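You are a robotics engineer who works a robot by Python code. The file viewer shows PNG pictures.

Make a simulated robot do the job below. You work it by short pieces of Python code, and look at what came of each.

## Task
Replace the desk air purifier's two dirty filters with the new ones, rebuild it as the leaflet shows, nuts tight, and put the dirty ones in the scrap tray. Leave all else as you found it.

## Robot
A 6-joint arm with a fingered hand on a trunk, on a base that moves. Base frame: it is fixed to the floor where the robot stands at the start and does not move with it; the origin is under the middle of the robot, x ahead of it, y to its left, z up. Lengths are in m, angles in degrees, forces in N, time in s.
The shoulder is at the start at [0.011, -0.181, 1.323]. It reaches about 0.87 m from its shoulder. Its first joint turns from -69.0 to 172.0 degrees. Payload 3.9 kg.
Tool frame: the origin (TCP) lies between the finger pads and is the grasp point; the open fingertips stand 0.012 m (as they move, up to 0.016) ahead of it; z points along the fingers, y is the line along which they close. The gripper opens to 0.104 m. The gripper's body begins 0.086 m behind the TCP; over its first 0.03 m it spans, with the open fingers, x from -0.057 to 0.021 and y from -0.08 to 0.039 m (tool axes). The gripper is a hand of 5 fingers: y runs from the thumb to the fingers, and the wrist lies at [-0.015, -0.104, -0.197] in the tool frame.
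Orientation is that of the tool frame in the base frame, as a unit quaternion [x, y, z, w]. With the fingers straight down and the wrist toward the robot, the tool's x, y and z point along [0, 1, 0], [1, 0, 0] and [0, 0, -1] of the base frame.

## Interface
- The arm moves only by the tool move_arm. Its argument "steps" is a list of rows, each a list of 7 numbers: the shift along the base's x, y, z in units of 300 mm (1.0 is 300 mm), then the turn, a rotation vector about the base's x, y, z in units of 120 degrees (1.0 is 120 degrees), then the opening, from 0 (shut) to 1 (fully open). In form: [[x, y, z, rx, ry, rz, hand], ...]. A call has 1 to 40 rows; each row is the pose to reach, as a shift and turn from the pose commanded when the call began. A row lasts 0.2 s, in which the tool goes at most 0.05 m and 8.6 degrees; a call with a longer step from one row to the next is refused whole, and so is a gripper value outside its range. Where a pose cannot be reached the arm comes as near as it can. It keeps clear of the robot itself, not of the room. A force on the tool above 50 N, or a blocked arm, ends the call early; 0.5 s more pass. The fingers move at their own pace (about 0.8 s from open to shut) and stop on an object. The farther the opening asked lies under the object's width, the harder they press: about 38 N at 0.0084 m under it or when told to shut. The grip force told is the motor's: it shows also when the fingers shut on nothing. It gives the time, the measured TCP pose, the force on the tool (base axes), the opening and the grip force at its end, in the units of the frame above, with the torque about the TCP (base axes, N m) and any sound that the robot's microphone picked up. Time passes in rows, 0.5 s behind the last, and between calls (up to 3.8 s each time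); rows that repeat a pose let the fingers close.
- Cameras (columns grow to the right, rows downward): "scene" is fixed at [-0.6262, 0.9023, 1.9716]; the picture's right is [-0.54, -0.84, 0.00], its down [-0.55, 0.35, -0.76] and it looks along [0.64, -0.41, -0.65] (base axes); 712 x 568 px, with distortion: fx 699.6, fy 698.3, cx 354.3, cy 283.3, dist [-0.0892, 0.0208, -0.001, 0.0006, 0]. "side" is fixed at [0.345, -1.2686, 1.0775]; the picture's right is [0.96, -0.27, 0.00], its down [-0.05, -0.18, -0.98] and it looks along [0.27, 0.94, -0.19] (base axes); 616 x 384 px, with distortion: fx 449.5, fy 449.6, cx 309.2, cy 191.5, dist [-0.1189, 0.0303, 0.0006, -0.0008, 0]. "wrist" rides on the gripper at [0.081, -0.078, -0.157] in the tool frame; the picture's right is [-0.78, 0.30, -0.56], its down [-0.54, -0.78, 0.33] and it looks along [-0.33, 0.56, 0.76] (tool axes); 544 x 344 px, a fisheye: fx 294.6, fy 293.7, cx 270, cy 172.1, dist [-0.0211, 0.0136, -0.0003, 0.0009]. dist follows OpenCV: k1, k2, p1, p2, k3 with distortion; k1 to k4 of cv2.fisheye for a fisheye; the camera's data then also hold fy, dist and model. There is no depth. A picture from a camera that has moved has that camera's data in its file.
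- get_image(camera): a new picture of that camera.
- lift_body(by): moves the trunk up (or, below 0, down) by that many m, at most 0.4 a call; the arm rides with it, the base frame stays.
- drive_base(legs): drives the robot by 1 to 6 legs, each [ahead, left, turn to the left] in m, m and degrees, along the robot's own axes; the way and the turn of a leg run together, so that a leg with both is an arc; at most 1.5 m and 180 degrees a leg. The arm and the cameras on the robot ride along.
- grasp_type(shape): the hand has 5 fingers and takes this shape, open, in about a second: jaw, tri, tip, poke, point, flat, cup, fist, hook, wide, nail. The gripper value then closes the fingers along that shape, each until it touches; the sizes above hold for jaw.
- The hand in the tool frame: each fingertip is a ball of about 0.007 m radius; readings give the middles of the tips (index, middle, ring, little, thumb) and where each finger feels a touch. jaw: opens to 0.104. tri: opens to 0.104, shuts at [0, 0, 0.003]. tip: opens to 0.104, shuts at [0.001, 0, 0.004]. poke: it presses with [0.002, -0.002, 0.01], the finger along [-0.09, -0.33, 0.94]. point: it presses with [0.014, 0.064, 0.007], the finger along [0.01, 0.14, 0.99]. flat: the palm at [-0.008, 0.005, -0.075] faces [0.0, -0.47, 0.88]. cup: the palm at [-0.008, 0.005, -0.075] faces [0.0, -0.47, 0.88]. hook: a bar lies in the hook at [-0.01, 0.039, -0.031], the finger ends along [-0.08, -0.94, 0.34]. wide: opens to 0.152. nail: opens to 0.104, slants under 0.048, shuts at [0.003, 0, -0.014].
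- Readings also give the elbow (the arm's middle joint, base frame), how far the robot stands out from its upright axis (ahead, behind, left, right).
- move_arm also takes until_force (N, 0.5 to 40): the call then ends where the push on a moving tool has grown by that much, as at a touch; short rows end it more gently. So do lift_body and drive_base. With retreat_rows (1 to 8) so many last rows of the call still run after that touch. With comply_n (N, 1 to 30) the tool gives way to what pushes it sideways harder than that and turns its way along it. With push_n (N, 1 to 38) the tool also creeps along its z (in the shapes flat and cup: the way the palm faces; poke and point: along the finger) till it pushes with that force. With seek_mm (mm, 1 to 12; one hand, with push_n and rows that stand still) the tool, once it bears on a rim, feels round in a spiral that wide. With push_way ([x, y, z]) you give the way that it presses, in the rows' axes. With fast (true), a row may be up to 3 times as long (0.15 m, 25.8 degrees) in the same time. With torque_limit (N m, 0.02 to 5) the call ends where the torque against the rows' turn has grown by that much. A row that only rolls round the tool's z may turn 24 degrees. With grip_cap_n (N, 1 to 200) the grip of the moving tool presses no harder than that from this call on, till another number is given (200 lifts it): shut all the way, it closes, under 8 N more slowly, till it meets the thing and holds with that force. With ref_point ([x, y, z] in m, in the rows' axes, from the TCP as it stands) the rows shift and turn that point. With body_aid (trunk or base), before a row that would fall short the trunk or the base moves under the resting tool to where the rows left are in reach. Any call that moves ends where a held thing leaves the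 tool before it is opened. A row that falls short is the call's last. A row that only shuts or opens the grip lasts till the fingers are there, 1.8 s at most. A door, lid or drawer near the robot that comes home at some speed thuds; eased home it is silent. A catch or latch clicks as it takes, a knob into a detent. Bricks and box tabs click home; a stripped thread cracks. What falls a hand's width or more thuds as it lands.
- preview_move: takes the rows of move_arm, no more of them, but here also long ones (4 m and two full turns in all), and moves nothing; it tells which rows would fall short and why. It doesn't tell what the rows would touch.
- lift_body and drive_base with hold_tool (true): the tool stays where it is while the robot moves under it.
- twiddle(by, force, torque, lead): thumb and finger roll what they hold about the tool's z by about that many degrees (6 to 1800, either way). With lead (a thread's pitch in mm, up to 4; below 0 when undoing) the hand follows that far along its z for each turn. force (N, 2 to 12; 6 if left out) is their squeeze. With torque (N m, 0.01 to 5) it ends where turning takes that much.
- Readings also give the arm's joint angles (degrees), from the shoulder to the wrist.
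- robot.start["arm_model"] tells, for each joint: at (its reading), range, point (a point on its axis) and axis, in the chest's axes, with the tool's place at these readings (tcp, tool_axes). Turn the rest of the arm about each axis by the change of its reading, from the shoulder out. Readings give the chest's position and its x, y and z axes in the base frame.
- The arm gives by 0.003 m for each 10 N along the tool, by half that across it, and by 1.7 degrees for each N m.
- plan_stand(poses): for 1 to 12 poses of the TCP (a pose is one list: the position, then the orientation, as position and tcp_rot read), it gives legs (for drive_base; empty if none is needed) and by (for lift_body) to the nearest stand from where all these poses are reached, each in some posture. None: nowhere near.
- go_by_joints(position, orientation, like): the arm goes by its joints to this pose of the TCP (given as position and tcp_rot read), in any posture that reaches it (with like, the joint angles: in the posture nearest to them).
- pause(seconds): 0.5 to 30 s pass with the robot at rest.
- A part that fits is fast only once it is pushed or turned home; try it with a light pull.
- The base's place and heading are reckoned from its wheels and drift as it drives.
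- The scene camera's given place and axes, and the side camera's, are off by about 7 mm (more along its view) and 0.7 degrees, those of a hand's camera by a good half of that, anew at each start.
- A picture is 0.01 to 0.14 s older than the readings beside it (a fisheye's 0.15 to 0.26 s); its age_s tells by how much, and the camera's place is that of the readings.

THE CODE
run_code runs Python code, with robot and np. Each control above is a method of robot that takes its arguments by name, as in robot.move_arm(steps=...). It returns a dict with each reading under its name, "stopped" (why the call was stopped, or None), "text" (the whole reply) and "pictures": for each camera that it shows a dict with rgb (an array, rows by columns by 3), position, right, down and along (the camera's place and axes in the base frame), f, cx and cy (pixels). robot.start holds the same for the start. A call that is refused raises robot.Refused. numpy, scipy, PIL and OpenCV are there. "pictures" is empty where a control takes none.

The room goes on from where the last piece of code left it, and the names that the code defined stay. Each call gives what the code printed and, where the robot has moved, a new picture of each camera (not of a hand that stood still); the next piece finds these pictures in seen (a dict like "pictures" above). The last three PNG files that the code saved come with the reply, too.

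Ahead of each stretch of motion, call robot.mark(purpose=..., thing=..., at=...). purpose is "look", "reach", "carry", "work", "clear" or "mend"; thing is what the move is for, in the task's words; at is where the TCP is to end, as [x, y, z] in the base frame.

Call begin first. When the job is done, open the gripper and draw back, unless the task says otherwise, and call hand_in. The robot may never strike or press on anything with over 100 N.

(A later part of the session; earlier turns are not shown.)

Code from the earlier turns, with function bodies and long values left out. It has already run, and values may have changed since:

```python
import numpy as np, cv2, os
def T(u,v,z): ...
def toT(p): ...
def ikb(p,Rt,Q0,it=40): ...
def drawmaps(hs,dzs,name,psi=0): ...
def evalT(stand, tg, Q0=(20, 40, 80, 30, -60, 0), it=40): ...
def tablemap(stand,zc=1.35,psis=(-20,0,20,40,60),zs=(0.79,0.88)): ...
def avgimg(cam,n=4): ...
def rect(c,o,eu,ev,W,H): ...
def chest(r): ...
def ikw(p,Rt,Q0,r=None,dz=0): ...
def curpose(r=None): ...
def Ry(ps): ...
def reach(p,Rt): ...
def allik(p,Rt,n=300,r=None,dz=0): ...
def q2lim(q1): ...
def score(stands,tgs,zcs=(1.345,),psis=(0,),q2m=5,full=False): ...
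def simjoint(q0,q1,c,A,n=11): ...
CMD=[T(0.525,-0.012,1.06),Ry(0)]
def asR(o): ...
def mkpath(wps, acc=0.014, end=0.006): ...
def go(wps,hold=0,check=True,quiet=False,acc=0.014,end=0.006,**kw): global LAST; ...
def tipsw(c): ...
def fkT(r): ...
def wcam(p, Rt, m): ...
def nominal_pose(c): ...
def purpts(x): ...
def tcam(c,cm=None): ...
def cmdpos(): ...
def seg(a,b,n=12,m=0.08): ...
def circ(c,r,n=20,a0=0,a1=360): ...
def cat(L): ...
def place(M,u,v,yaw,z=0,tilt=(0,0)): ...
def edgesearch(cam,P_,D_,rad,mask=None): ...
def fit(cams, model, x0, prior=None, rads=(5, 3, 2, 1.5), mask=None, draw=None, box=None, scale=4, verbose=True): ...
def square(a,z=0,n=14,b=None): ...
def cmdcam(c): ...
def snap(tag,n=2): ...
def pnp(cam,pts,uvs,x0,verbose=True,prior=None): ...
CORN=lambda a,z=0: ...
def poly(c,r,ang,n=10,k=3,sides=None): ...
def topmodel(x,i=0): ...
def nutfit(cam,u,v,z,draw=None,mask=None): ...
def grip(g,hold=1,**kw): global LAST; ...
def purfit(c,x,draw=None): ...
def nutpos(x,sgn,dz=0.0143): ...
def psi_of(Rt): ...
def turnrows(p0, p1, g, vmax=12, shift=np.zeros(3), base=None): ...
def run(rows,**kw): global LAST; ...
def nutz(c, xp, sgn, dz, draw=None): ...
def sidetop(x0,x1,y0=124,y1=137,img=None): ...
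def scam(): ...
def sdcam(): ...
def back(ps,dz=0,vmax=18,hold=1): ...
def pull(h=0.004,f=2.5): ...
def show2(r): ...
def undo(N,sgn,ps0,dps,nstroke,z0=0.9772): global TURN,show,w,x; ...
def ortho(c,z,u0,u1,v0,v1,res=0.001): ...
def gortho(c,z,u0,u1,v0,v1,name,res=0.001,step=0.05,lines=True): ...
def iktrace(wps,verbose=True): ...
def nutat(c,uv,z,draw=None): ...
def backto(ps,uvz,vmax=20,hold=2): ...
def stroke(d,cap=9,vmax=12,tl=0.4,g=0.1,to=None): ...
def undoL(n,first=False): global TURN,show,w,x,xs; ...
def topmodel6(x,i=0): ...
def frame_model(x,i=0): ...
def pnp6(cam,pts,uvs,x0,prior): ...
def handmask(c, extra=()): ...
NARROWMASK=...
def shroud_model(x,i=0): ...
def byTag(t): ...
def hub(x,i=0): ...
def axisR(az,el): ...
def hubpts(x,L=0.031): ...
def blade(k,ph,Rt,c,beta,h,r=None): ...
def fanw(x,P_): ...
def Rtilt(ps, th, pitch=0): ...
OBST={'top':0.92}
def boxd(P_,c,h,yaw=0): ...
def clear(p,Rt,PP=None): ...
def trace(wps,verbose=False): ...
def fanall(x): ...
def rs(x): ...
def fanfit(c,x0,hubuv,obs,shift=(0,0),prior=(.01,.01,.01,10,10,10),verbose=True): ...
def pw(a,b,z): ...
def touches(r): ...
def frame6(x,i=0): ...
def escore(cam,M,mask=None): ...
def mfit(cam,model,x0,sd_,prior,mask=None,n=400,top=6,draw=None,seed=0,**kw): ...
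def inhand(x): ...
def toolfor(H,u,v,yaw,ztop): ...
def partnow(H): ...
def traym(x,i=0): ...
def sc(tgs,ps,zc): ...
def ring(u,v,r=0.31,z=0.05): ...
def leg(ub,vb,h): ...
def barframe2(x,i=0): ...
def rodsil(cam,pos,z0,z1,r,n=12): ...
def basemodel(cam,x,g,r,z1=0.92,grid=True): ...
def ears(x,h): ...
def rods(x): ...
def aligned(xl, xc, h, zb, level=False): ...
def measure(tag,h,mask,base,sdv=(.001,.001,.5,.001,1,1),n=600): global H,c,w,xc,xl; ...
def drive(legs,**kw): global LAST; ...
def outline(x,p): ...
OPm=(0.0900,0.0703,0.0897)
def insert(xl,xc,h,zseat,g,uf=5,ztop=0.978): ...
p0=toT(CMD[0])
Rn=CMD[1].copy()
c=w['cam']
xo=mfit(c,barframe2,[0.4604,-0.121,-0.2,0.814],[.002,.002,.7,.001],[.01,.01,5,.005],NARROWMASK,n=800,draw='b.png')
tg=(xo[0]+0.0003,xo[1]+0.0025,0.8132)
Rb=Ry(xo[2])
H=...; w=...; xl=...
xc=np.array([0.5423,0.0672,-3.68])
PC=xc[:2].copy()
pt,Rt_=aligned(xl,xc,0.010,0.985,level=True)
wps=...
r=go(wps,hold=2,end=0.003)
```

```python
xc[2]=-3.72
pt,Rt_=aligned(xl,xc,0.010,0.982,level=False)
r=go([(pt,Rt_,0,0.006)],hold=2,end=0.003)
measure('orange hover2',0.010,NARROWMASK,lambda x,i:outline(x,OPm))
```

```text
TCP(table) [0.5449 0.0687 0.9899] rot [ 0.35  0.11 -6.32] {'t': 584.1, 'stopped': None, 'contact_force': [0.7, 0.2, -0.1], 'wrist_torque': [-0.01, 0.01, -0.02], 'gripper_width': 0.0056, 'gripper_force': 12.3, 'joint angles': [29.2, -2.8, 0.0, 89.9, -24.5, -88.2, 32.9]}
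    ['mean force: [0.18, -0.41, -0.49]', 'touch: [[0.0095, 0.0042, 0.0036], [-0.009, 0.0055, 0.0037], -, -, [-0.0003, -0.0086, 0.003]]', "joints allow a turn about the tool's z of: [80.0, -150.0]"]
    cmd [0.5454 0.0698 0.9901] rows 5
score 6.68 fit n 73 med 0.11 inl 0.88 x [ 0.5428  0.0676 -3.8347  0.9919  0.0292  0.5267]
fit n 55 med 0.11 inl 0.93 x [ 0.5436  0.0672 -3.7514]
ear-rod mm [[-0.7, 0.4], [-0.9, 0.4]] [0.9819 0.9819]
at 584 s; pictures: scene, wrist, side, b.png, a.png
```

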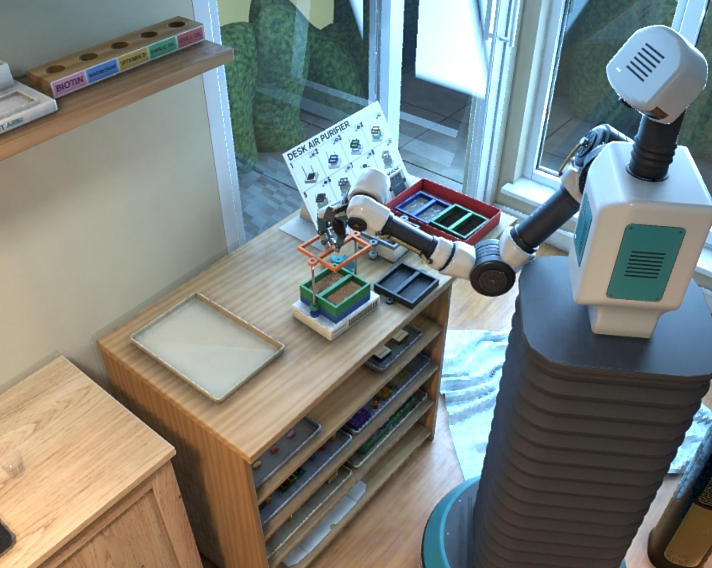

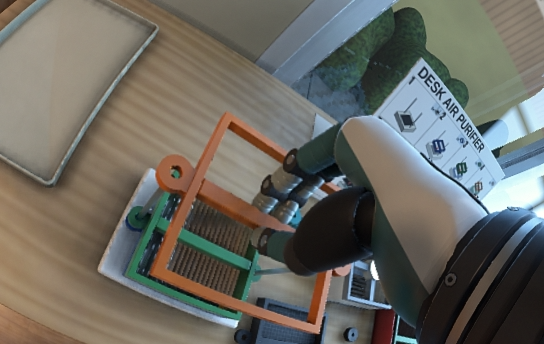

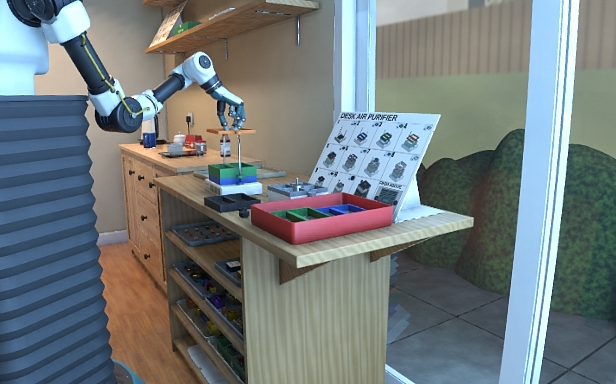

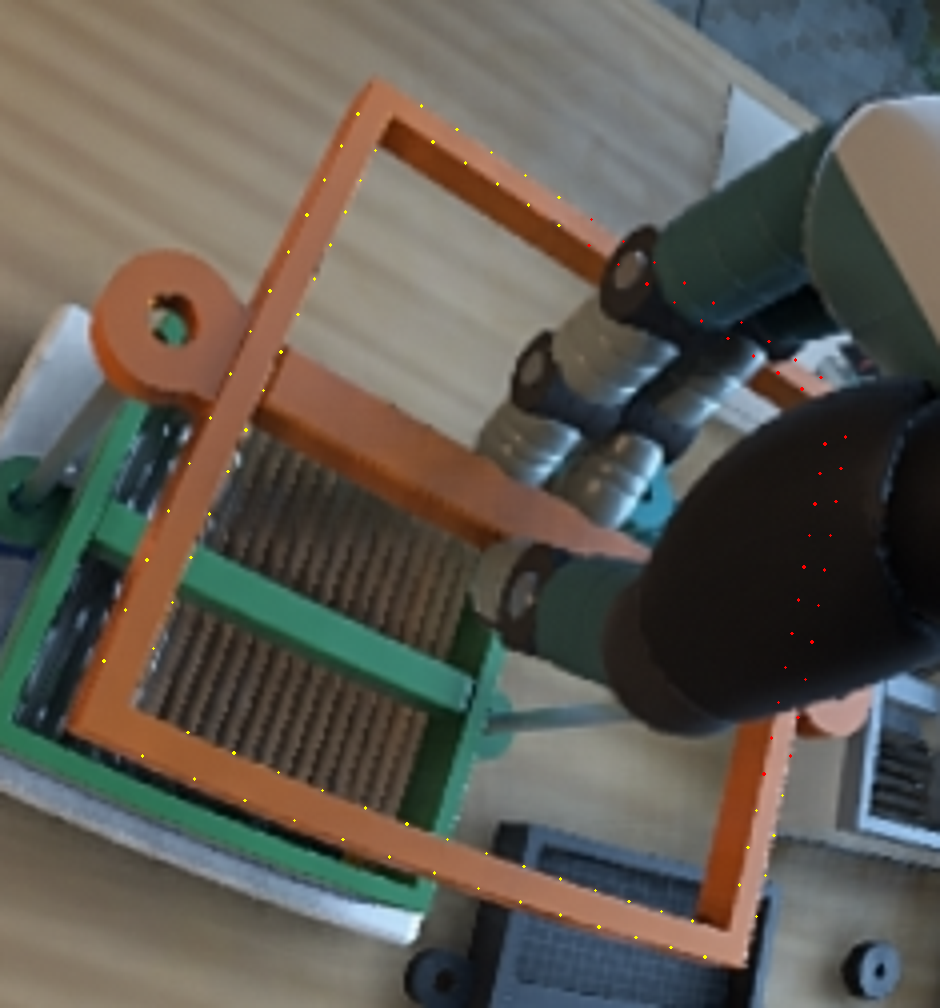

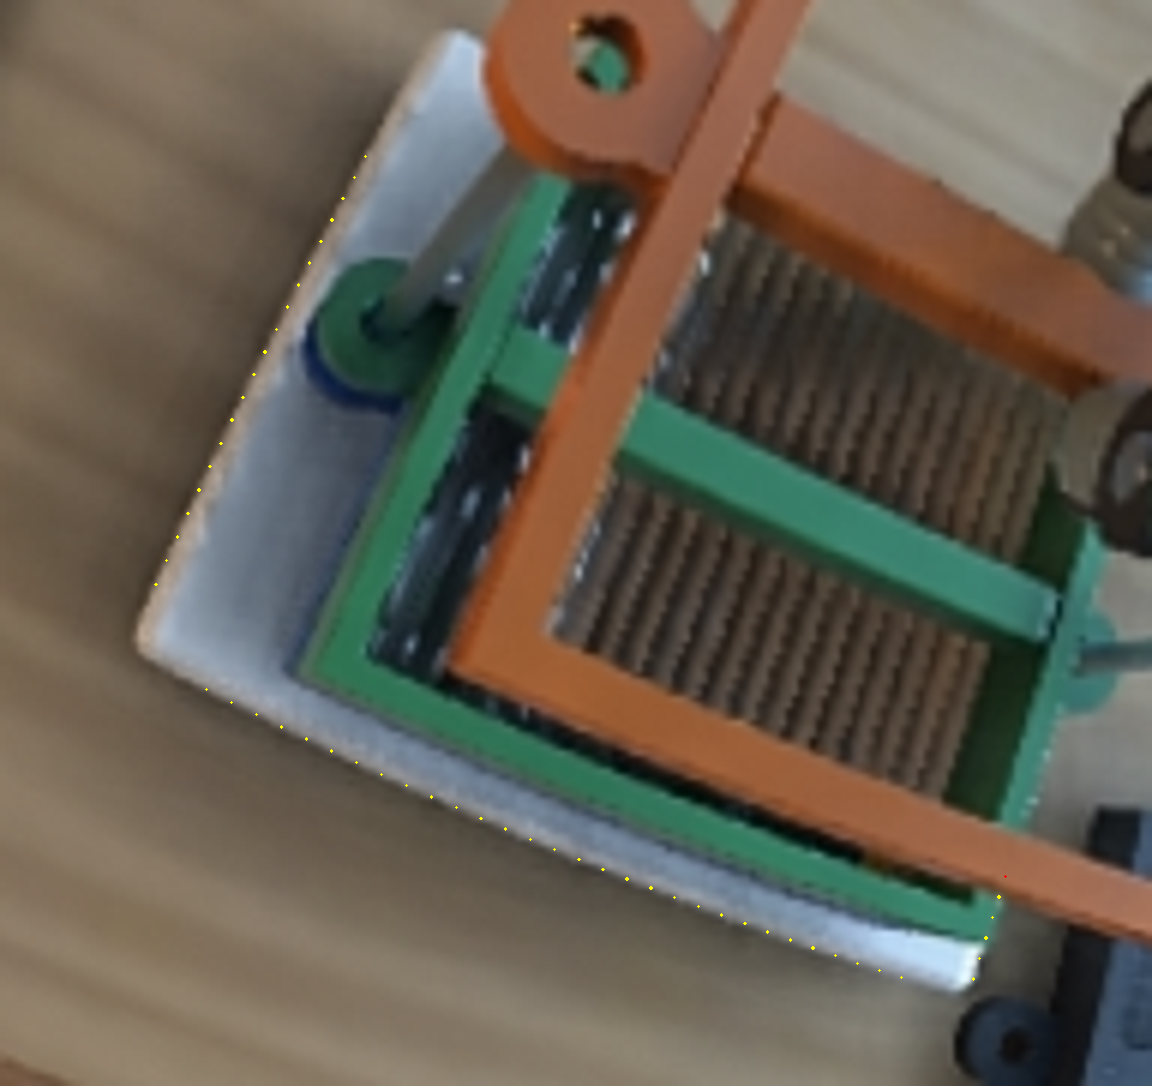

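```python
xc=np.array([0.5432,0.0673,-3.72])
r=insert(xl,xc,0.010,0.872,0,uf=4)
w=snap('orange in'); xl=mfit(w['cam'],frame6,partnow(H),[.001,.001,.7,.001,1.5,1.5],[.01,.01,5,.01,5,5],NARROWMASK,n=700,draw='b.png')
```

```text
TCP(table) [0.5463 0.0675 0.8799] rot [ 0.3  -0.21 -6.32] {'t': 590.1, 'stopped': "stopped in row 15: the force on the tool changed by as much as was asked; the commanded pose now lies on the row's line, as far along as the tool got", 'contact_force': [-0.3, 0.2, 0.3], 'wrist_torque': [0.01, 0.02, 0.04], 'gripper_width': 0.0062, 'gripper_force': 11.7, 'joint angles': [23.1, -2.1, 0.0, 77.4, -25.3, -71.0, 40.4]}
    ['touch: [[0.0091, 0.004, 0.0034], [-0.009, 0.005, 0.0037], -, -, [0.0009, -0.0088, 0.0028]]', "joints allow a turn about the tool's z of: [80.0, -130.0]", "stopped in row 15: the force on the tool changed by as much as was asked; the commanded pose now lies on the row's line, as far along as the tool got"]
    cmd [0.5457 0.0695 0.8807] rows 15
[('I', [0.5507, 0.0782, 0.8773], 'ball z 0.8764'), ('M', [0.5497, 0.0601, 0.877], 'ball z 0.8770'), ('T', [0.5371, 0.0714, 0.8779], 'ball z 0.8777')] part [ 0.5431  0.0673 -3.72    0.8825  0.0292  0.5267]
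score 6.74 fit n 71 med 0.12 inl 1.0 x [ 0.5429  0.0675 -4.1168  0.8829  0.0255  0.31  ]
at 590 s; pictures: scene, wrist, side, b.png
```

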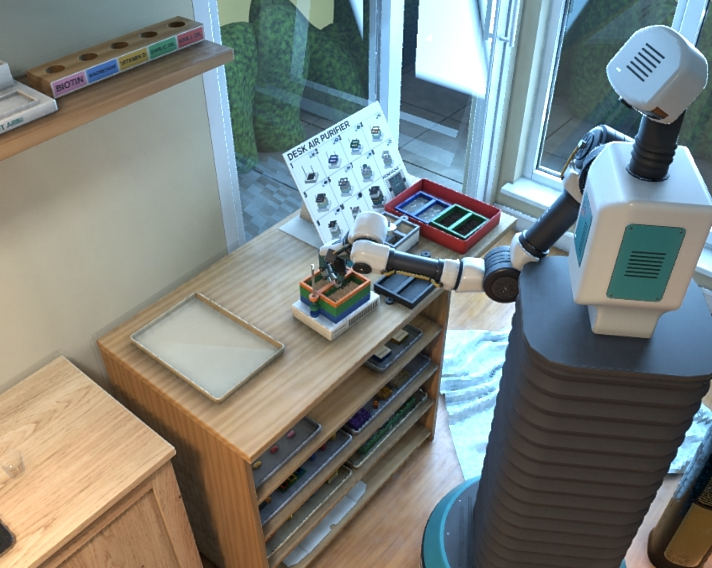

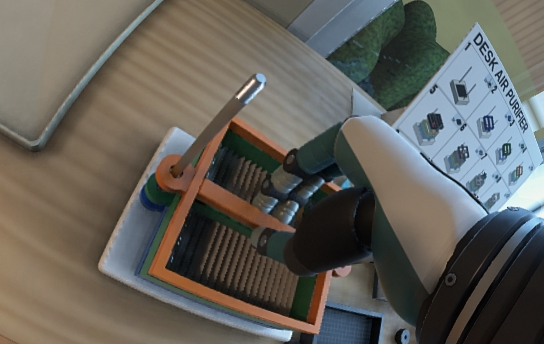

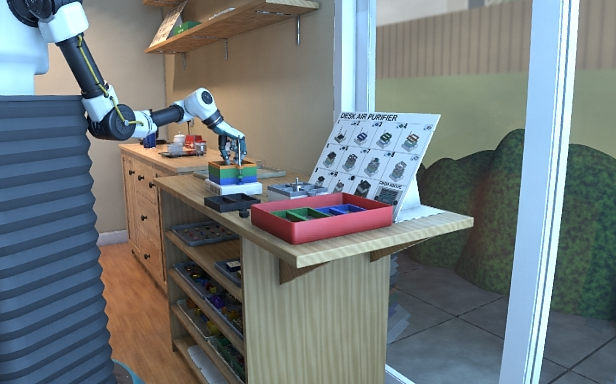

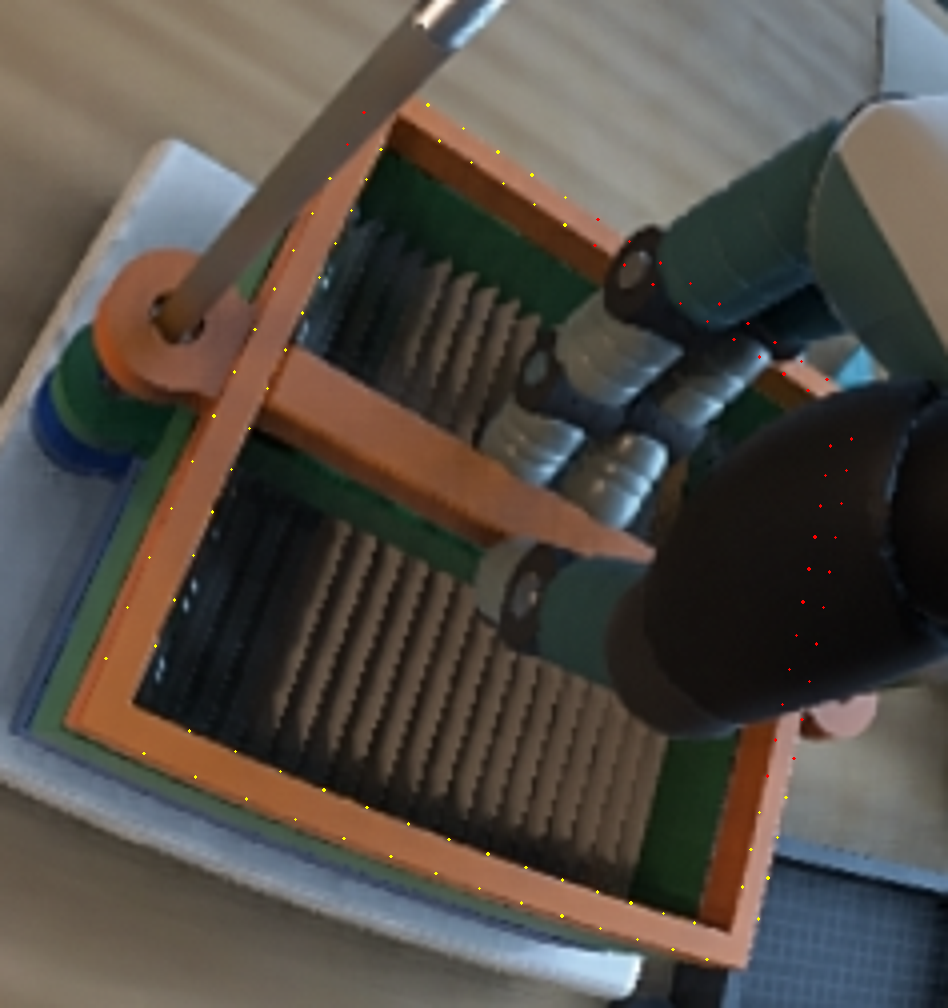

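```python
p0=toT(CMD[0]); Rn=CMD[1].copy()
robot.mark(purpose='clear',thing='orange gasket',at=list(T(p0[0],p0[1],0.99)))
r=grip(0.3,1)
OBST['top']=0.883
wps=[((p0[0],p0[1],1.0),Rn,0.3,0.04,0.03),((0.505,0.0,1.005),-2,0.3,0.04,0.03),((0.468,-0.105,0.96),0.5,0.3,0.045,0.04),((0.4603,-0.1185,0.832),0.5,0.3,0.04)]
tr=trace(wps)
robot.mark(purpose='reach',thing='black block',at=list(T(0.4603,-0.1185,0.801)))
r=go(wps,hold=2,end=0.005)
w=snap('above black 2'); c=w['cam']
xo=mfit(c,barframe2,[0.460,-0.1215,0.5,0.8045],[.002,.002,.7,.001],[.01,.01,5,.005],NARROWMASK,n=800,draw='b.png')
```

```text
TCP(table) [0.5445 0.0694 0.8806] rot [ 0.3  -0.21 -6.32] {'t': 591.7, 'stopped': None, 'contact_force': [-1.2, 0.2, 0.3], 'wrist_torque': [-0.01, 0.01, 0.01], 'gripper_width': 0.0326, 'gripper_force': 0.0, 'joint angles': [23.0, -2.2, 0.0, 77.5, -25.3, -71.0, 40.5]}
    ['mean force: [0.26, 0.15, 0.54]', "joints allow a turn about the tool's z of: [80.0, -130.0]"]
   tips [[0.0084, 0.0232, 0.0046], [-0.008, 0.0231, 0.0047], [-0.025, -0.007, -0.0563], [-0.0359, -0.0082, -0.0617], [-0.0003, -0.0238, 0.0033]]
ik: rows 13 err 0.0000 s 0.071 dq 9 q2 -2..30 {'rodL': 0.042, 'rodR': 0.014, 'pur': 0.04, 'table': 0.076, 'R3': 0.067, 'tray': 0.163, 'leaf': 0.24}
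TCP(table) [ 0.4606 -0.1188  0.8315] rot [ 0.14 -0.18  0.38] {'t': 595.6, 'stopped': None, 'contact_force': [-0.8, 0.7, 0.3], 'wrist_torque': [0.02, 0.0, -0.03], 'gripper_width': 0.0325, 'gripper_force': 0.1, 'joint angles': [-10.6, 22.8, 0.0, 104.6, -1.6, -63.4, 42.1]}
    ['mean force: [0.06, 0.18, 0.18]', "joints allow a turn about the tool's z of: [100.0, -150.0]"]
    cmd [ 0.4603 -0.1185  0.832 ] rows 15
score 5.89 fit n 72 med 0.18 inl 0.92 x [ 0.4595 -0.1209  0.3979  0.8046]
at 596 s; pictures: scene, wrist, side, b.png
```

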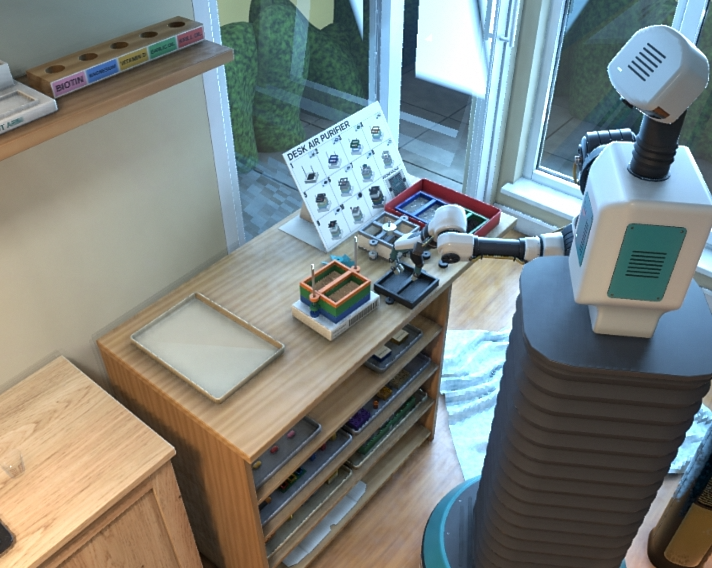

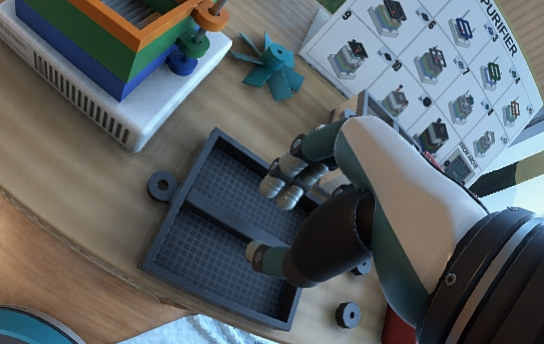

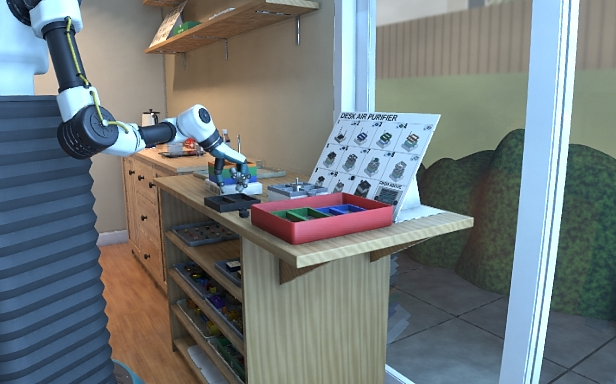

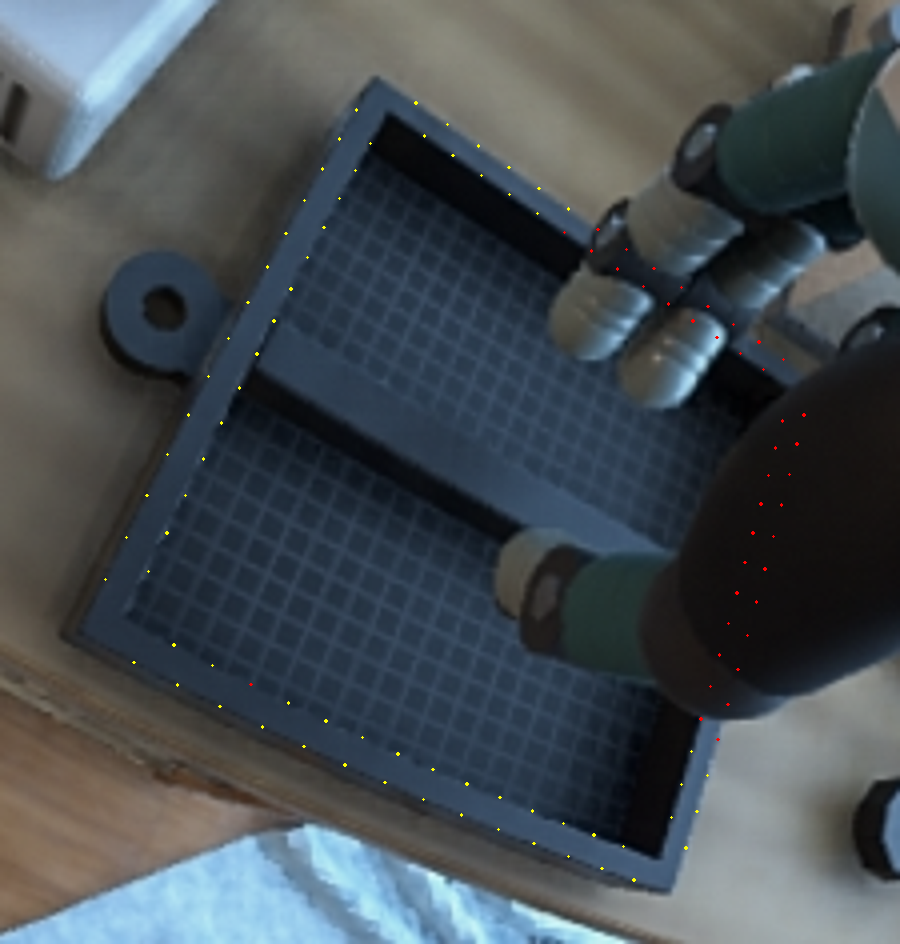

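```python
tg=(xo[0]+0.0005,xo[1]+0.002,0.8022); Rb=Ry(xo[2])
r=go([(tg,Rb,0.28,0.012)],hold=0,end=0.004,until_force=3)
if r and r['stopped'] is None:
    r=grip(0.0,2,grip_cap_n=15); tt=touches(r); print(tt)
    w=snap('black gripped 2')
    xl=mfit(w['cam'],frame6,[*xo,0,0],[.001,.001,.5,.001,.5,.5],[.01,.01,5,.01,5,5],NARROWMASK,n=500,draw='b.png')
    H=inhand(xl); print('rel',xl[[0,1,3]]-toT(CMD[0]))
    if len(tt)==3:
        robot.mark(purpose='carry',thing='black block',at=list(T(PC[0],PC[1]+0.002,0.902)))
        xc=np.array([0.5428,0.0673,-3.72]); PC=xc[:2].copy(); PY=xc[2]
        pt,Rt_=aligned(xl,xc,0.022,0.985,level=False)
        wps=[((tg[0],tg[1],0.825),Rb,0,0.012,0.005),((tg[0]+0.005,tg[1]+0.008,0.99),Rb,0,0.04,0.025),((0.49,-0.06,1.014),-2,0,0.035,0.02),((pt[0]-0.002,pt[1]-0.006,1.014),Rt_,0,0.035,0.006),(pt,Rt_,0,0.006)]
        tr=trace(wps)
        r=go(wps,hold=2,end=0.003)
        print(touches(r))
        measure('black hover',0.022,NARROWMASK,lambda x,i:outline(x,OPm),sdv=(.0015,.0015,1.2,.001,1.5,2),n=1500)
```

```text
TCP(table) [ 0.4598 -0.1182  0.8028] rot [ 0.14 -0.18  0.38] {'t': 597.2, 'stopped': None, 'contact_force': [0.0, -0.6, 0.9], 'wrist_torque': [0.02, -0.01, -0.02], 'gripper_width': 0.0279, 'gripper_force': 0.0, 'joint angles': [-10.2, 20.5, 0.0, 99.2, -3.6, -58.4, 41.6]}
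    ["joints allow a turn about the tool's z of: [130.0, -170.0]"]
    cmd [ 0.46   -0.1189  0.8022] rows 3
TCP(table) [ 0.4598 -0.1183  0.803 ] rot [ 0.14 -0.18  0.38] {'t': 599.0, 'stopped': None, 'contact_force': [0.1, -0.3, -0.4], 'wrist_torque': [0.04, -0.03, -0.02], 'gripper_width': 0.0064, 'gripper_force': 15.0, 'joint angles': [-10.2, 20.4, 0.0, 99.2, -3.6, -58.4, 41.6]}
    ['mean force: [-0.08, -0.05, 0.36]', 'touch: [[0.0085, 0.0065, 0.0038], [-0.0089, 0.0051, 0.0035], -, -, [-0.0004, -0.0054, 0.0037]]', "joints allow a turn about the tool's z of: [130.0, -170.0]"]
   tips [[0.009, 0.0102, 0.0038], [-0.0084, 0.0099, 0.004], [-0.0244, -0.0068, -0.0584], [-0.0361, -0.0079, -0.0639], [0.0001, -0.0106, 0.0035]]
[('I', [0.4664, -0.1103, 0.7984], 'ball z 0.7984'), ('M', [0.4652, -0.1277, 0.7987], 'ball z 0.7982'), ('T', [0.4546, -0.1193, 0.7985], 'ball z 0.7987')]
score 6.18 fit n 73 med 0.14 inl 0.95 x [ 0.4586 -0.121  -0.3435  0.8045  0.2137  0.4105]
rel [-0.0014 -0.0021  0.0023]
ik: rows 14 err 0.0000 s 0.058 dq 10 q2 -2..35 {'rodL': 0.094, 'rodR': 0.062, 'pur': 0.107, 'table': 0.058, 'R3': 0.058, 'tray': 0.158, 'leaf': 0.232}
TCP(table) [0.545  0.0685 1.0033] rot [-0.02 -0.16 -2.9 ] {'t': 603.1, 'stopped': None, 'contact_force': [0.0, 0.2, -1.5], 'wrist_torque': [0.04, 0.0, -0.01], 'gripper_width': 0.0063, 'gripper_force': 14.8, 'joint angles': [29.8, -2.2, 0.0, 92.0, -22.5, -89.6, 28.8]}
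    ['mean force: [-0.01, -0.1, -1.17]', 'touch: [[0.0074, 0.0054, 0.0041], [-0.009, 0.0049, 0.0042], -, -, [-0.0004, -0.0074, 0.0033]]', "joints allow a turn about the tool's z of: [80.0, -130.0]"]
    cmd [0.5445 0.0693 1.0047] rows 16
[('I', [0.5503, 0.0764, 1.0006], 'ball z 1.0002'), ('M', [0.5489, 0.06, 1.0005], 'ball z 1.0011'), ('T', [0.5371, 0.0692, 1.0014], 'ball z 1.0017')]
score 5.87 fit n 72 med 0.18 inl 0.88 x [ 0.5431  0.0665 -5.8931  1.0065  0.724   0.8085]
fit n 55 med 0.08 inl 0.98 x [ 0.5414  0.067  -3.7144]
ear-rod mm [[4.2, -0.4], [-1.4, 0.1]] [0.9854 0.9835]
at 603 s; pictures: scene, wrist, side, b.png, a.png
```

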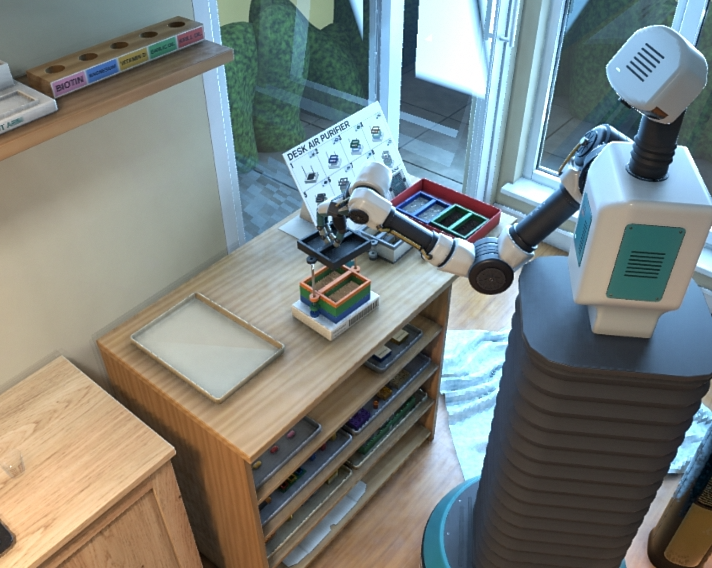

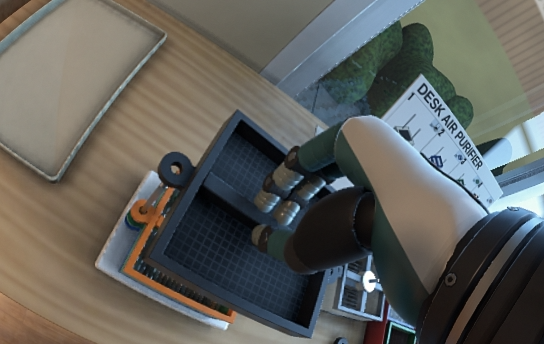

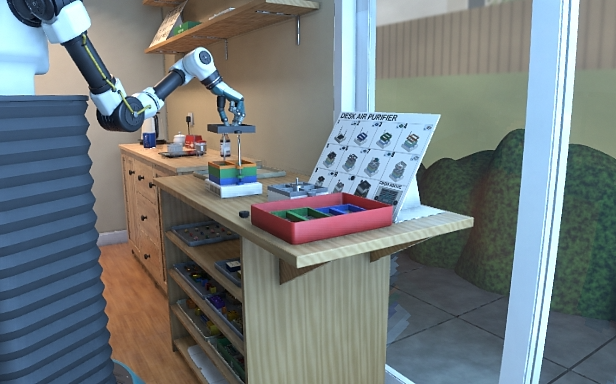

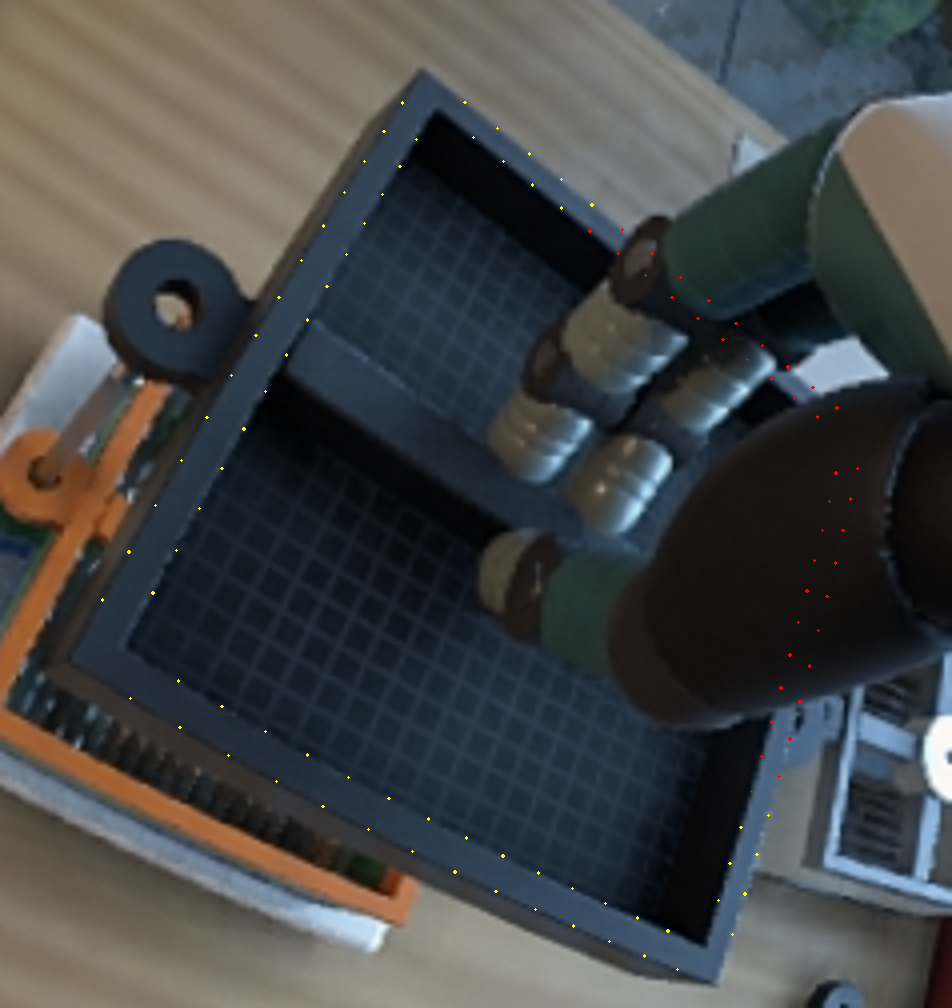

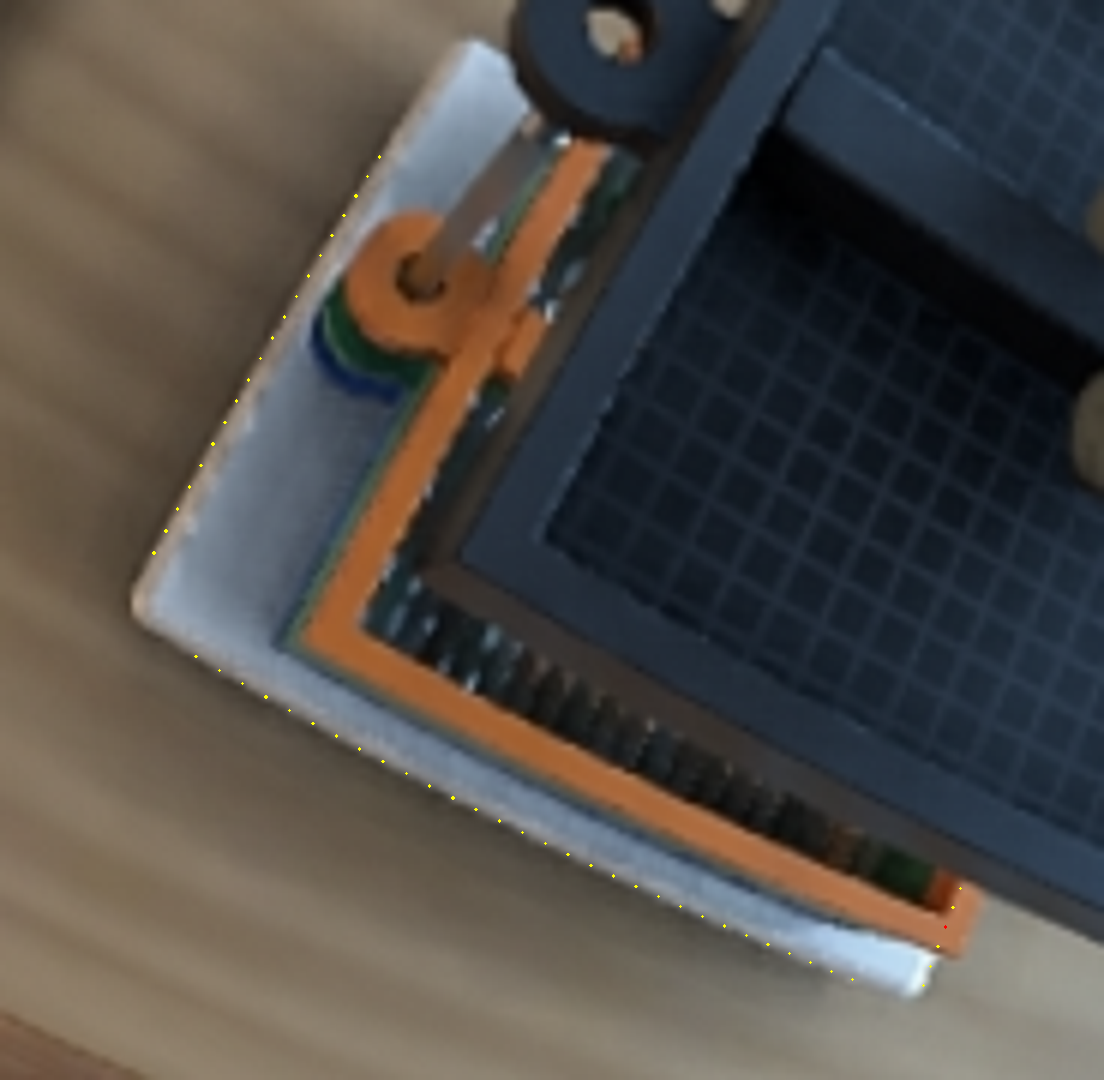

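```python
xc=np.array([0.5418,0.0671,-3.72])
pt,Rt_=aligned(xl,xc,0.022,0.982,level=True)
r=go([(pt,Rt_,0,0.006)],hold=2,end=0.003)
measure('black hover2',0.022,NARROWMASK,lambda x,i:outline(x,OPm))
```

```text
TCP(table) [0.5422 0.0697 1.0023] rot [-0.76 -0.7  -0.86] {'t': 604.2, 'stopped': None, 'contact_force': [-0.7, 0.1, 0.3], 'wrist_torque': [0.02, 0.03, 0.0], 'gripper_width': 0.0063, 'gripper_force': 15.4, 'joint angles': [29.1, -2.6, 0.0, 92.6, -22.5, -88.8, 26.7]}
    ['mean force: [0.15, 0.19, -1.09]', 'touch: [[0.0083, 0.0064, 0.0037], [-0.0091, 0.0054, 0.0032], -, -, [-0.0003, -0.0064, 0.0037]]', "joints allow a turn about the tool's z of: [80.0, -120.0]"]
    cmd [0.5431 0.0699 1.0022] rows 5
score 5.7 fit n 72 med 0.19 inl 0.89 x [ 0.5419  0.067  -3.9071  1.0039 -0.3073  0.0448]
fit n 55 med 0.31 inl 0.93 x [ 0.5429  0.0678 -3.4625]
ear-rod mm [[-0.5, -1.0], [-1.6, -0.9]] [0.9815 0.9823]
at 604 s; pictures: scene, wrist, side, b.png, a.png
```

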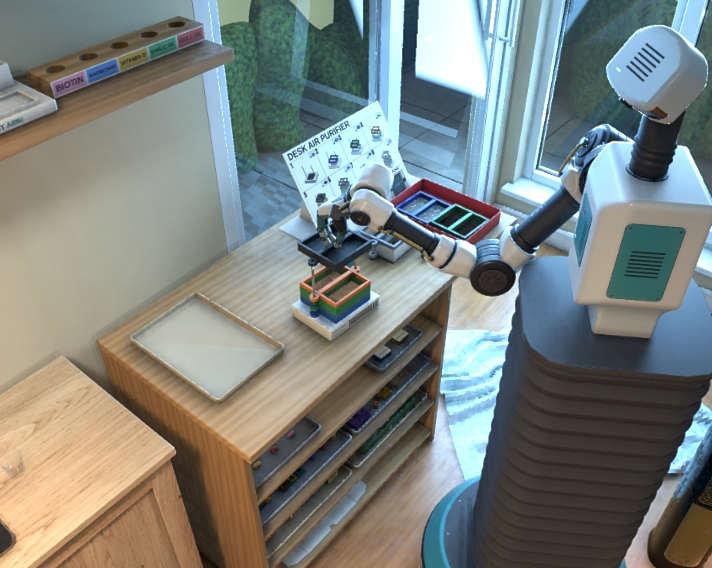

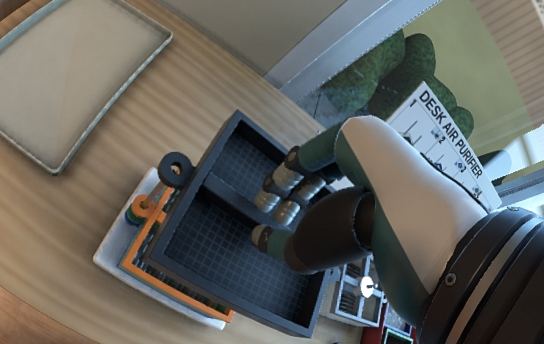

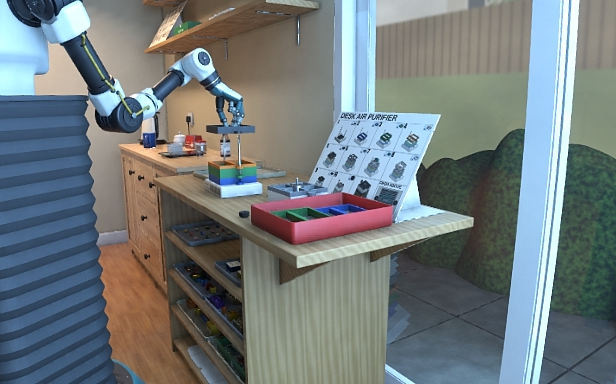

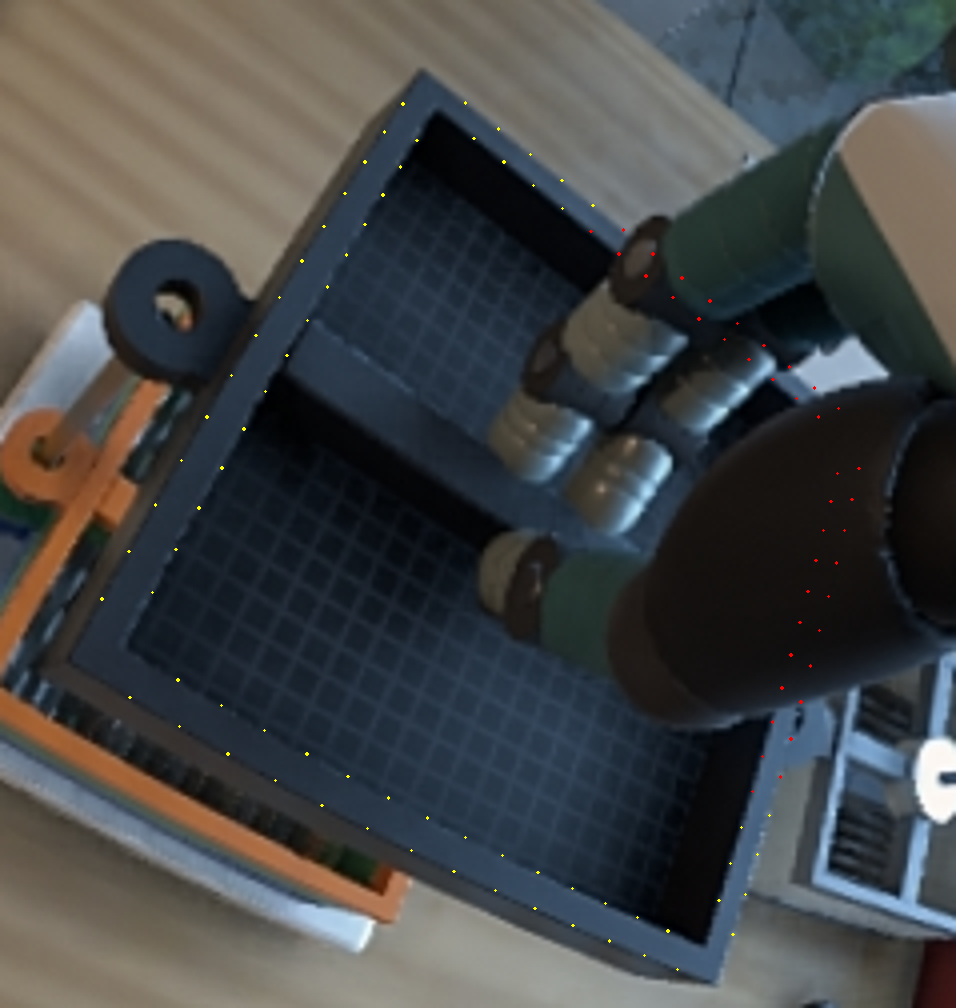

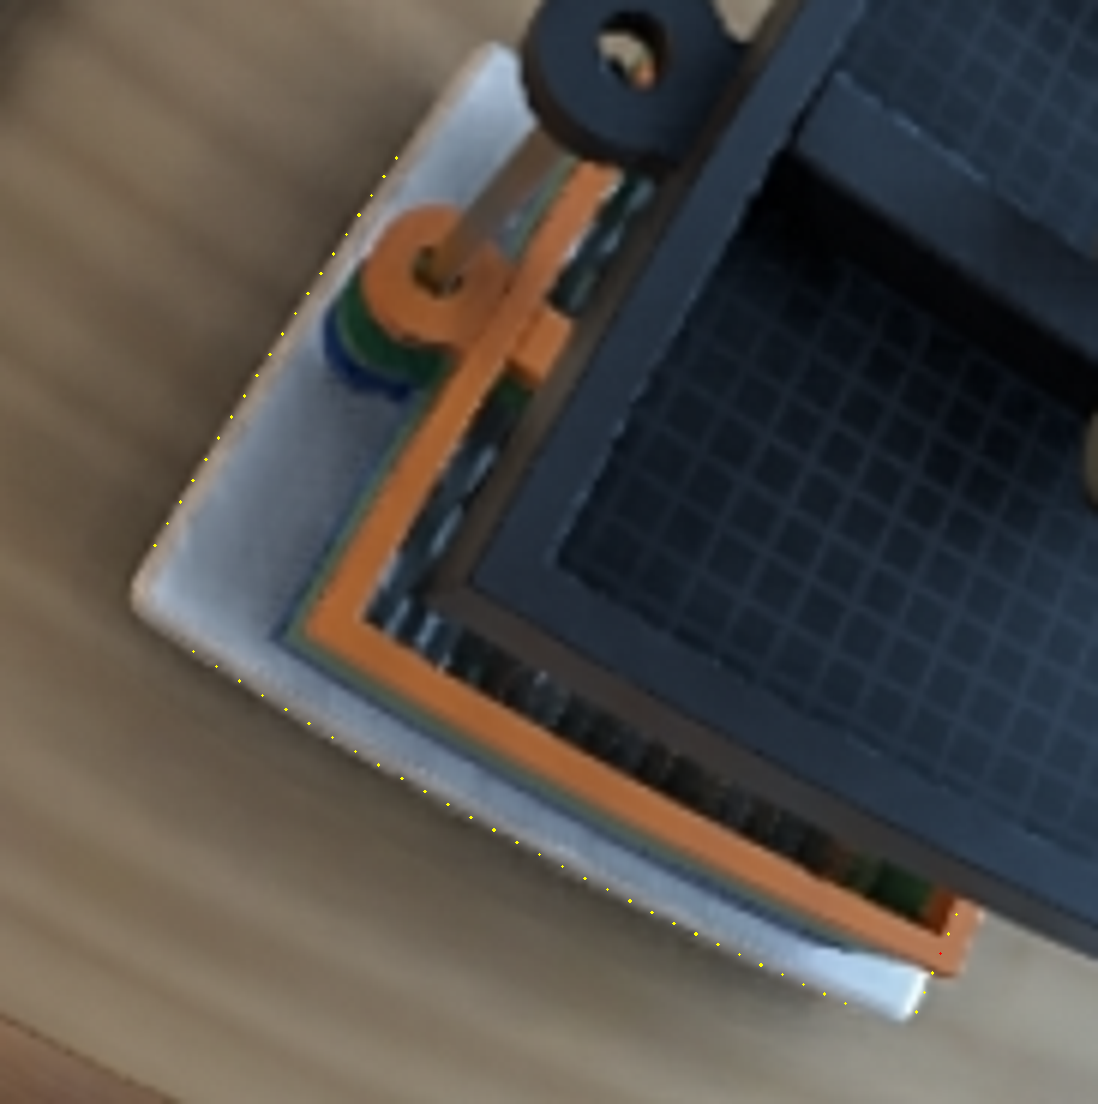

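```python
xc=np.array([0.5427,0.0676,-3.62])
r=insert(xl,xc,0.022,0.8825,0,uf=5)
w=snap('black in'); xl=mfit(w['cam'],frame6,partnow(H),[.001,.001,.7,.001,1.5,1.5],[.01,.01,5,.01,5,5],NARROWMASK,n=700,draw='b.png')
```

```text
TCP(table) [0.5452 0.0702 0.9024] rot [-0.47 -0.91 -0.45] {'t': 610.0, 'stopped': "stopped in row 15: the force on the tool changed by as much as was asked; the commanded pose now lies on the row's line, as far along as the tool got", 'contact_force': [-0.4, -0.4, 0.9], 'wrist_torque': [0.01, 0.02, -0.02], 'gripper_width': 0.0063, 'gripper_force': 15.0, 'joint angles': [22.8, -1.8, 0.0, 82.2, -22.4, -72.7, 32.8]}
    ['touch: [[0.0089, 0.0057, 0.0035], [-0.0089, 0.005, 0.0035], -, -, [0.0, -0.0071, 0.004]]', "joints allow a turn about the tool's z of: [90.0, -120.0]", "stopped in row 15: the force on the tool changed by as much as was asked; the commanded pose now lies on the row's line, as far along as the tool got"]
    cmd [0.5439 0.0706 0.9014] rows 15
[('I', [0.5497, 0.0794, 0.8979], 'ball z 0.8972'), ('M', [0.5489, 0.0616, 0.8981], 'ball z 0.8979'), ('T', [0.5369, 0.0706, 0.8973], 'ball z 0.8983')] part [ 0.5428  0.0677 -3.62    0.9031 -0.3073  0.0448]
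score 6.11 fit n 72 med 0.22 inl 0.86 x [ 0.5421  0.0682 -3.6811  0.904   0.335   0.4151]
at 610 s; pictures: scene, wrist, side, b.png
```

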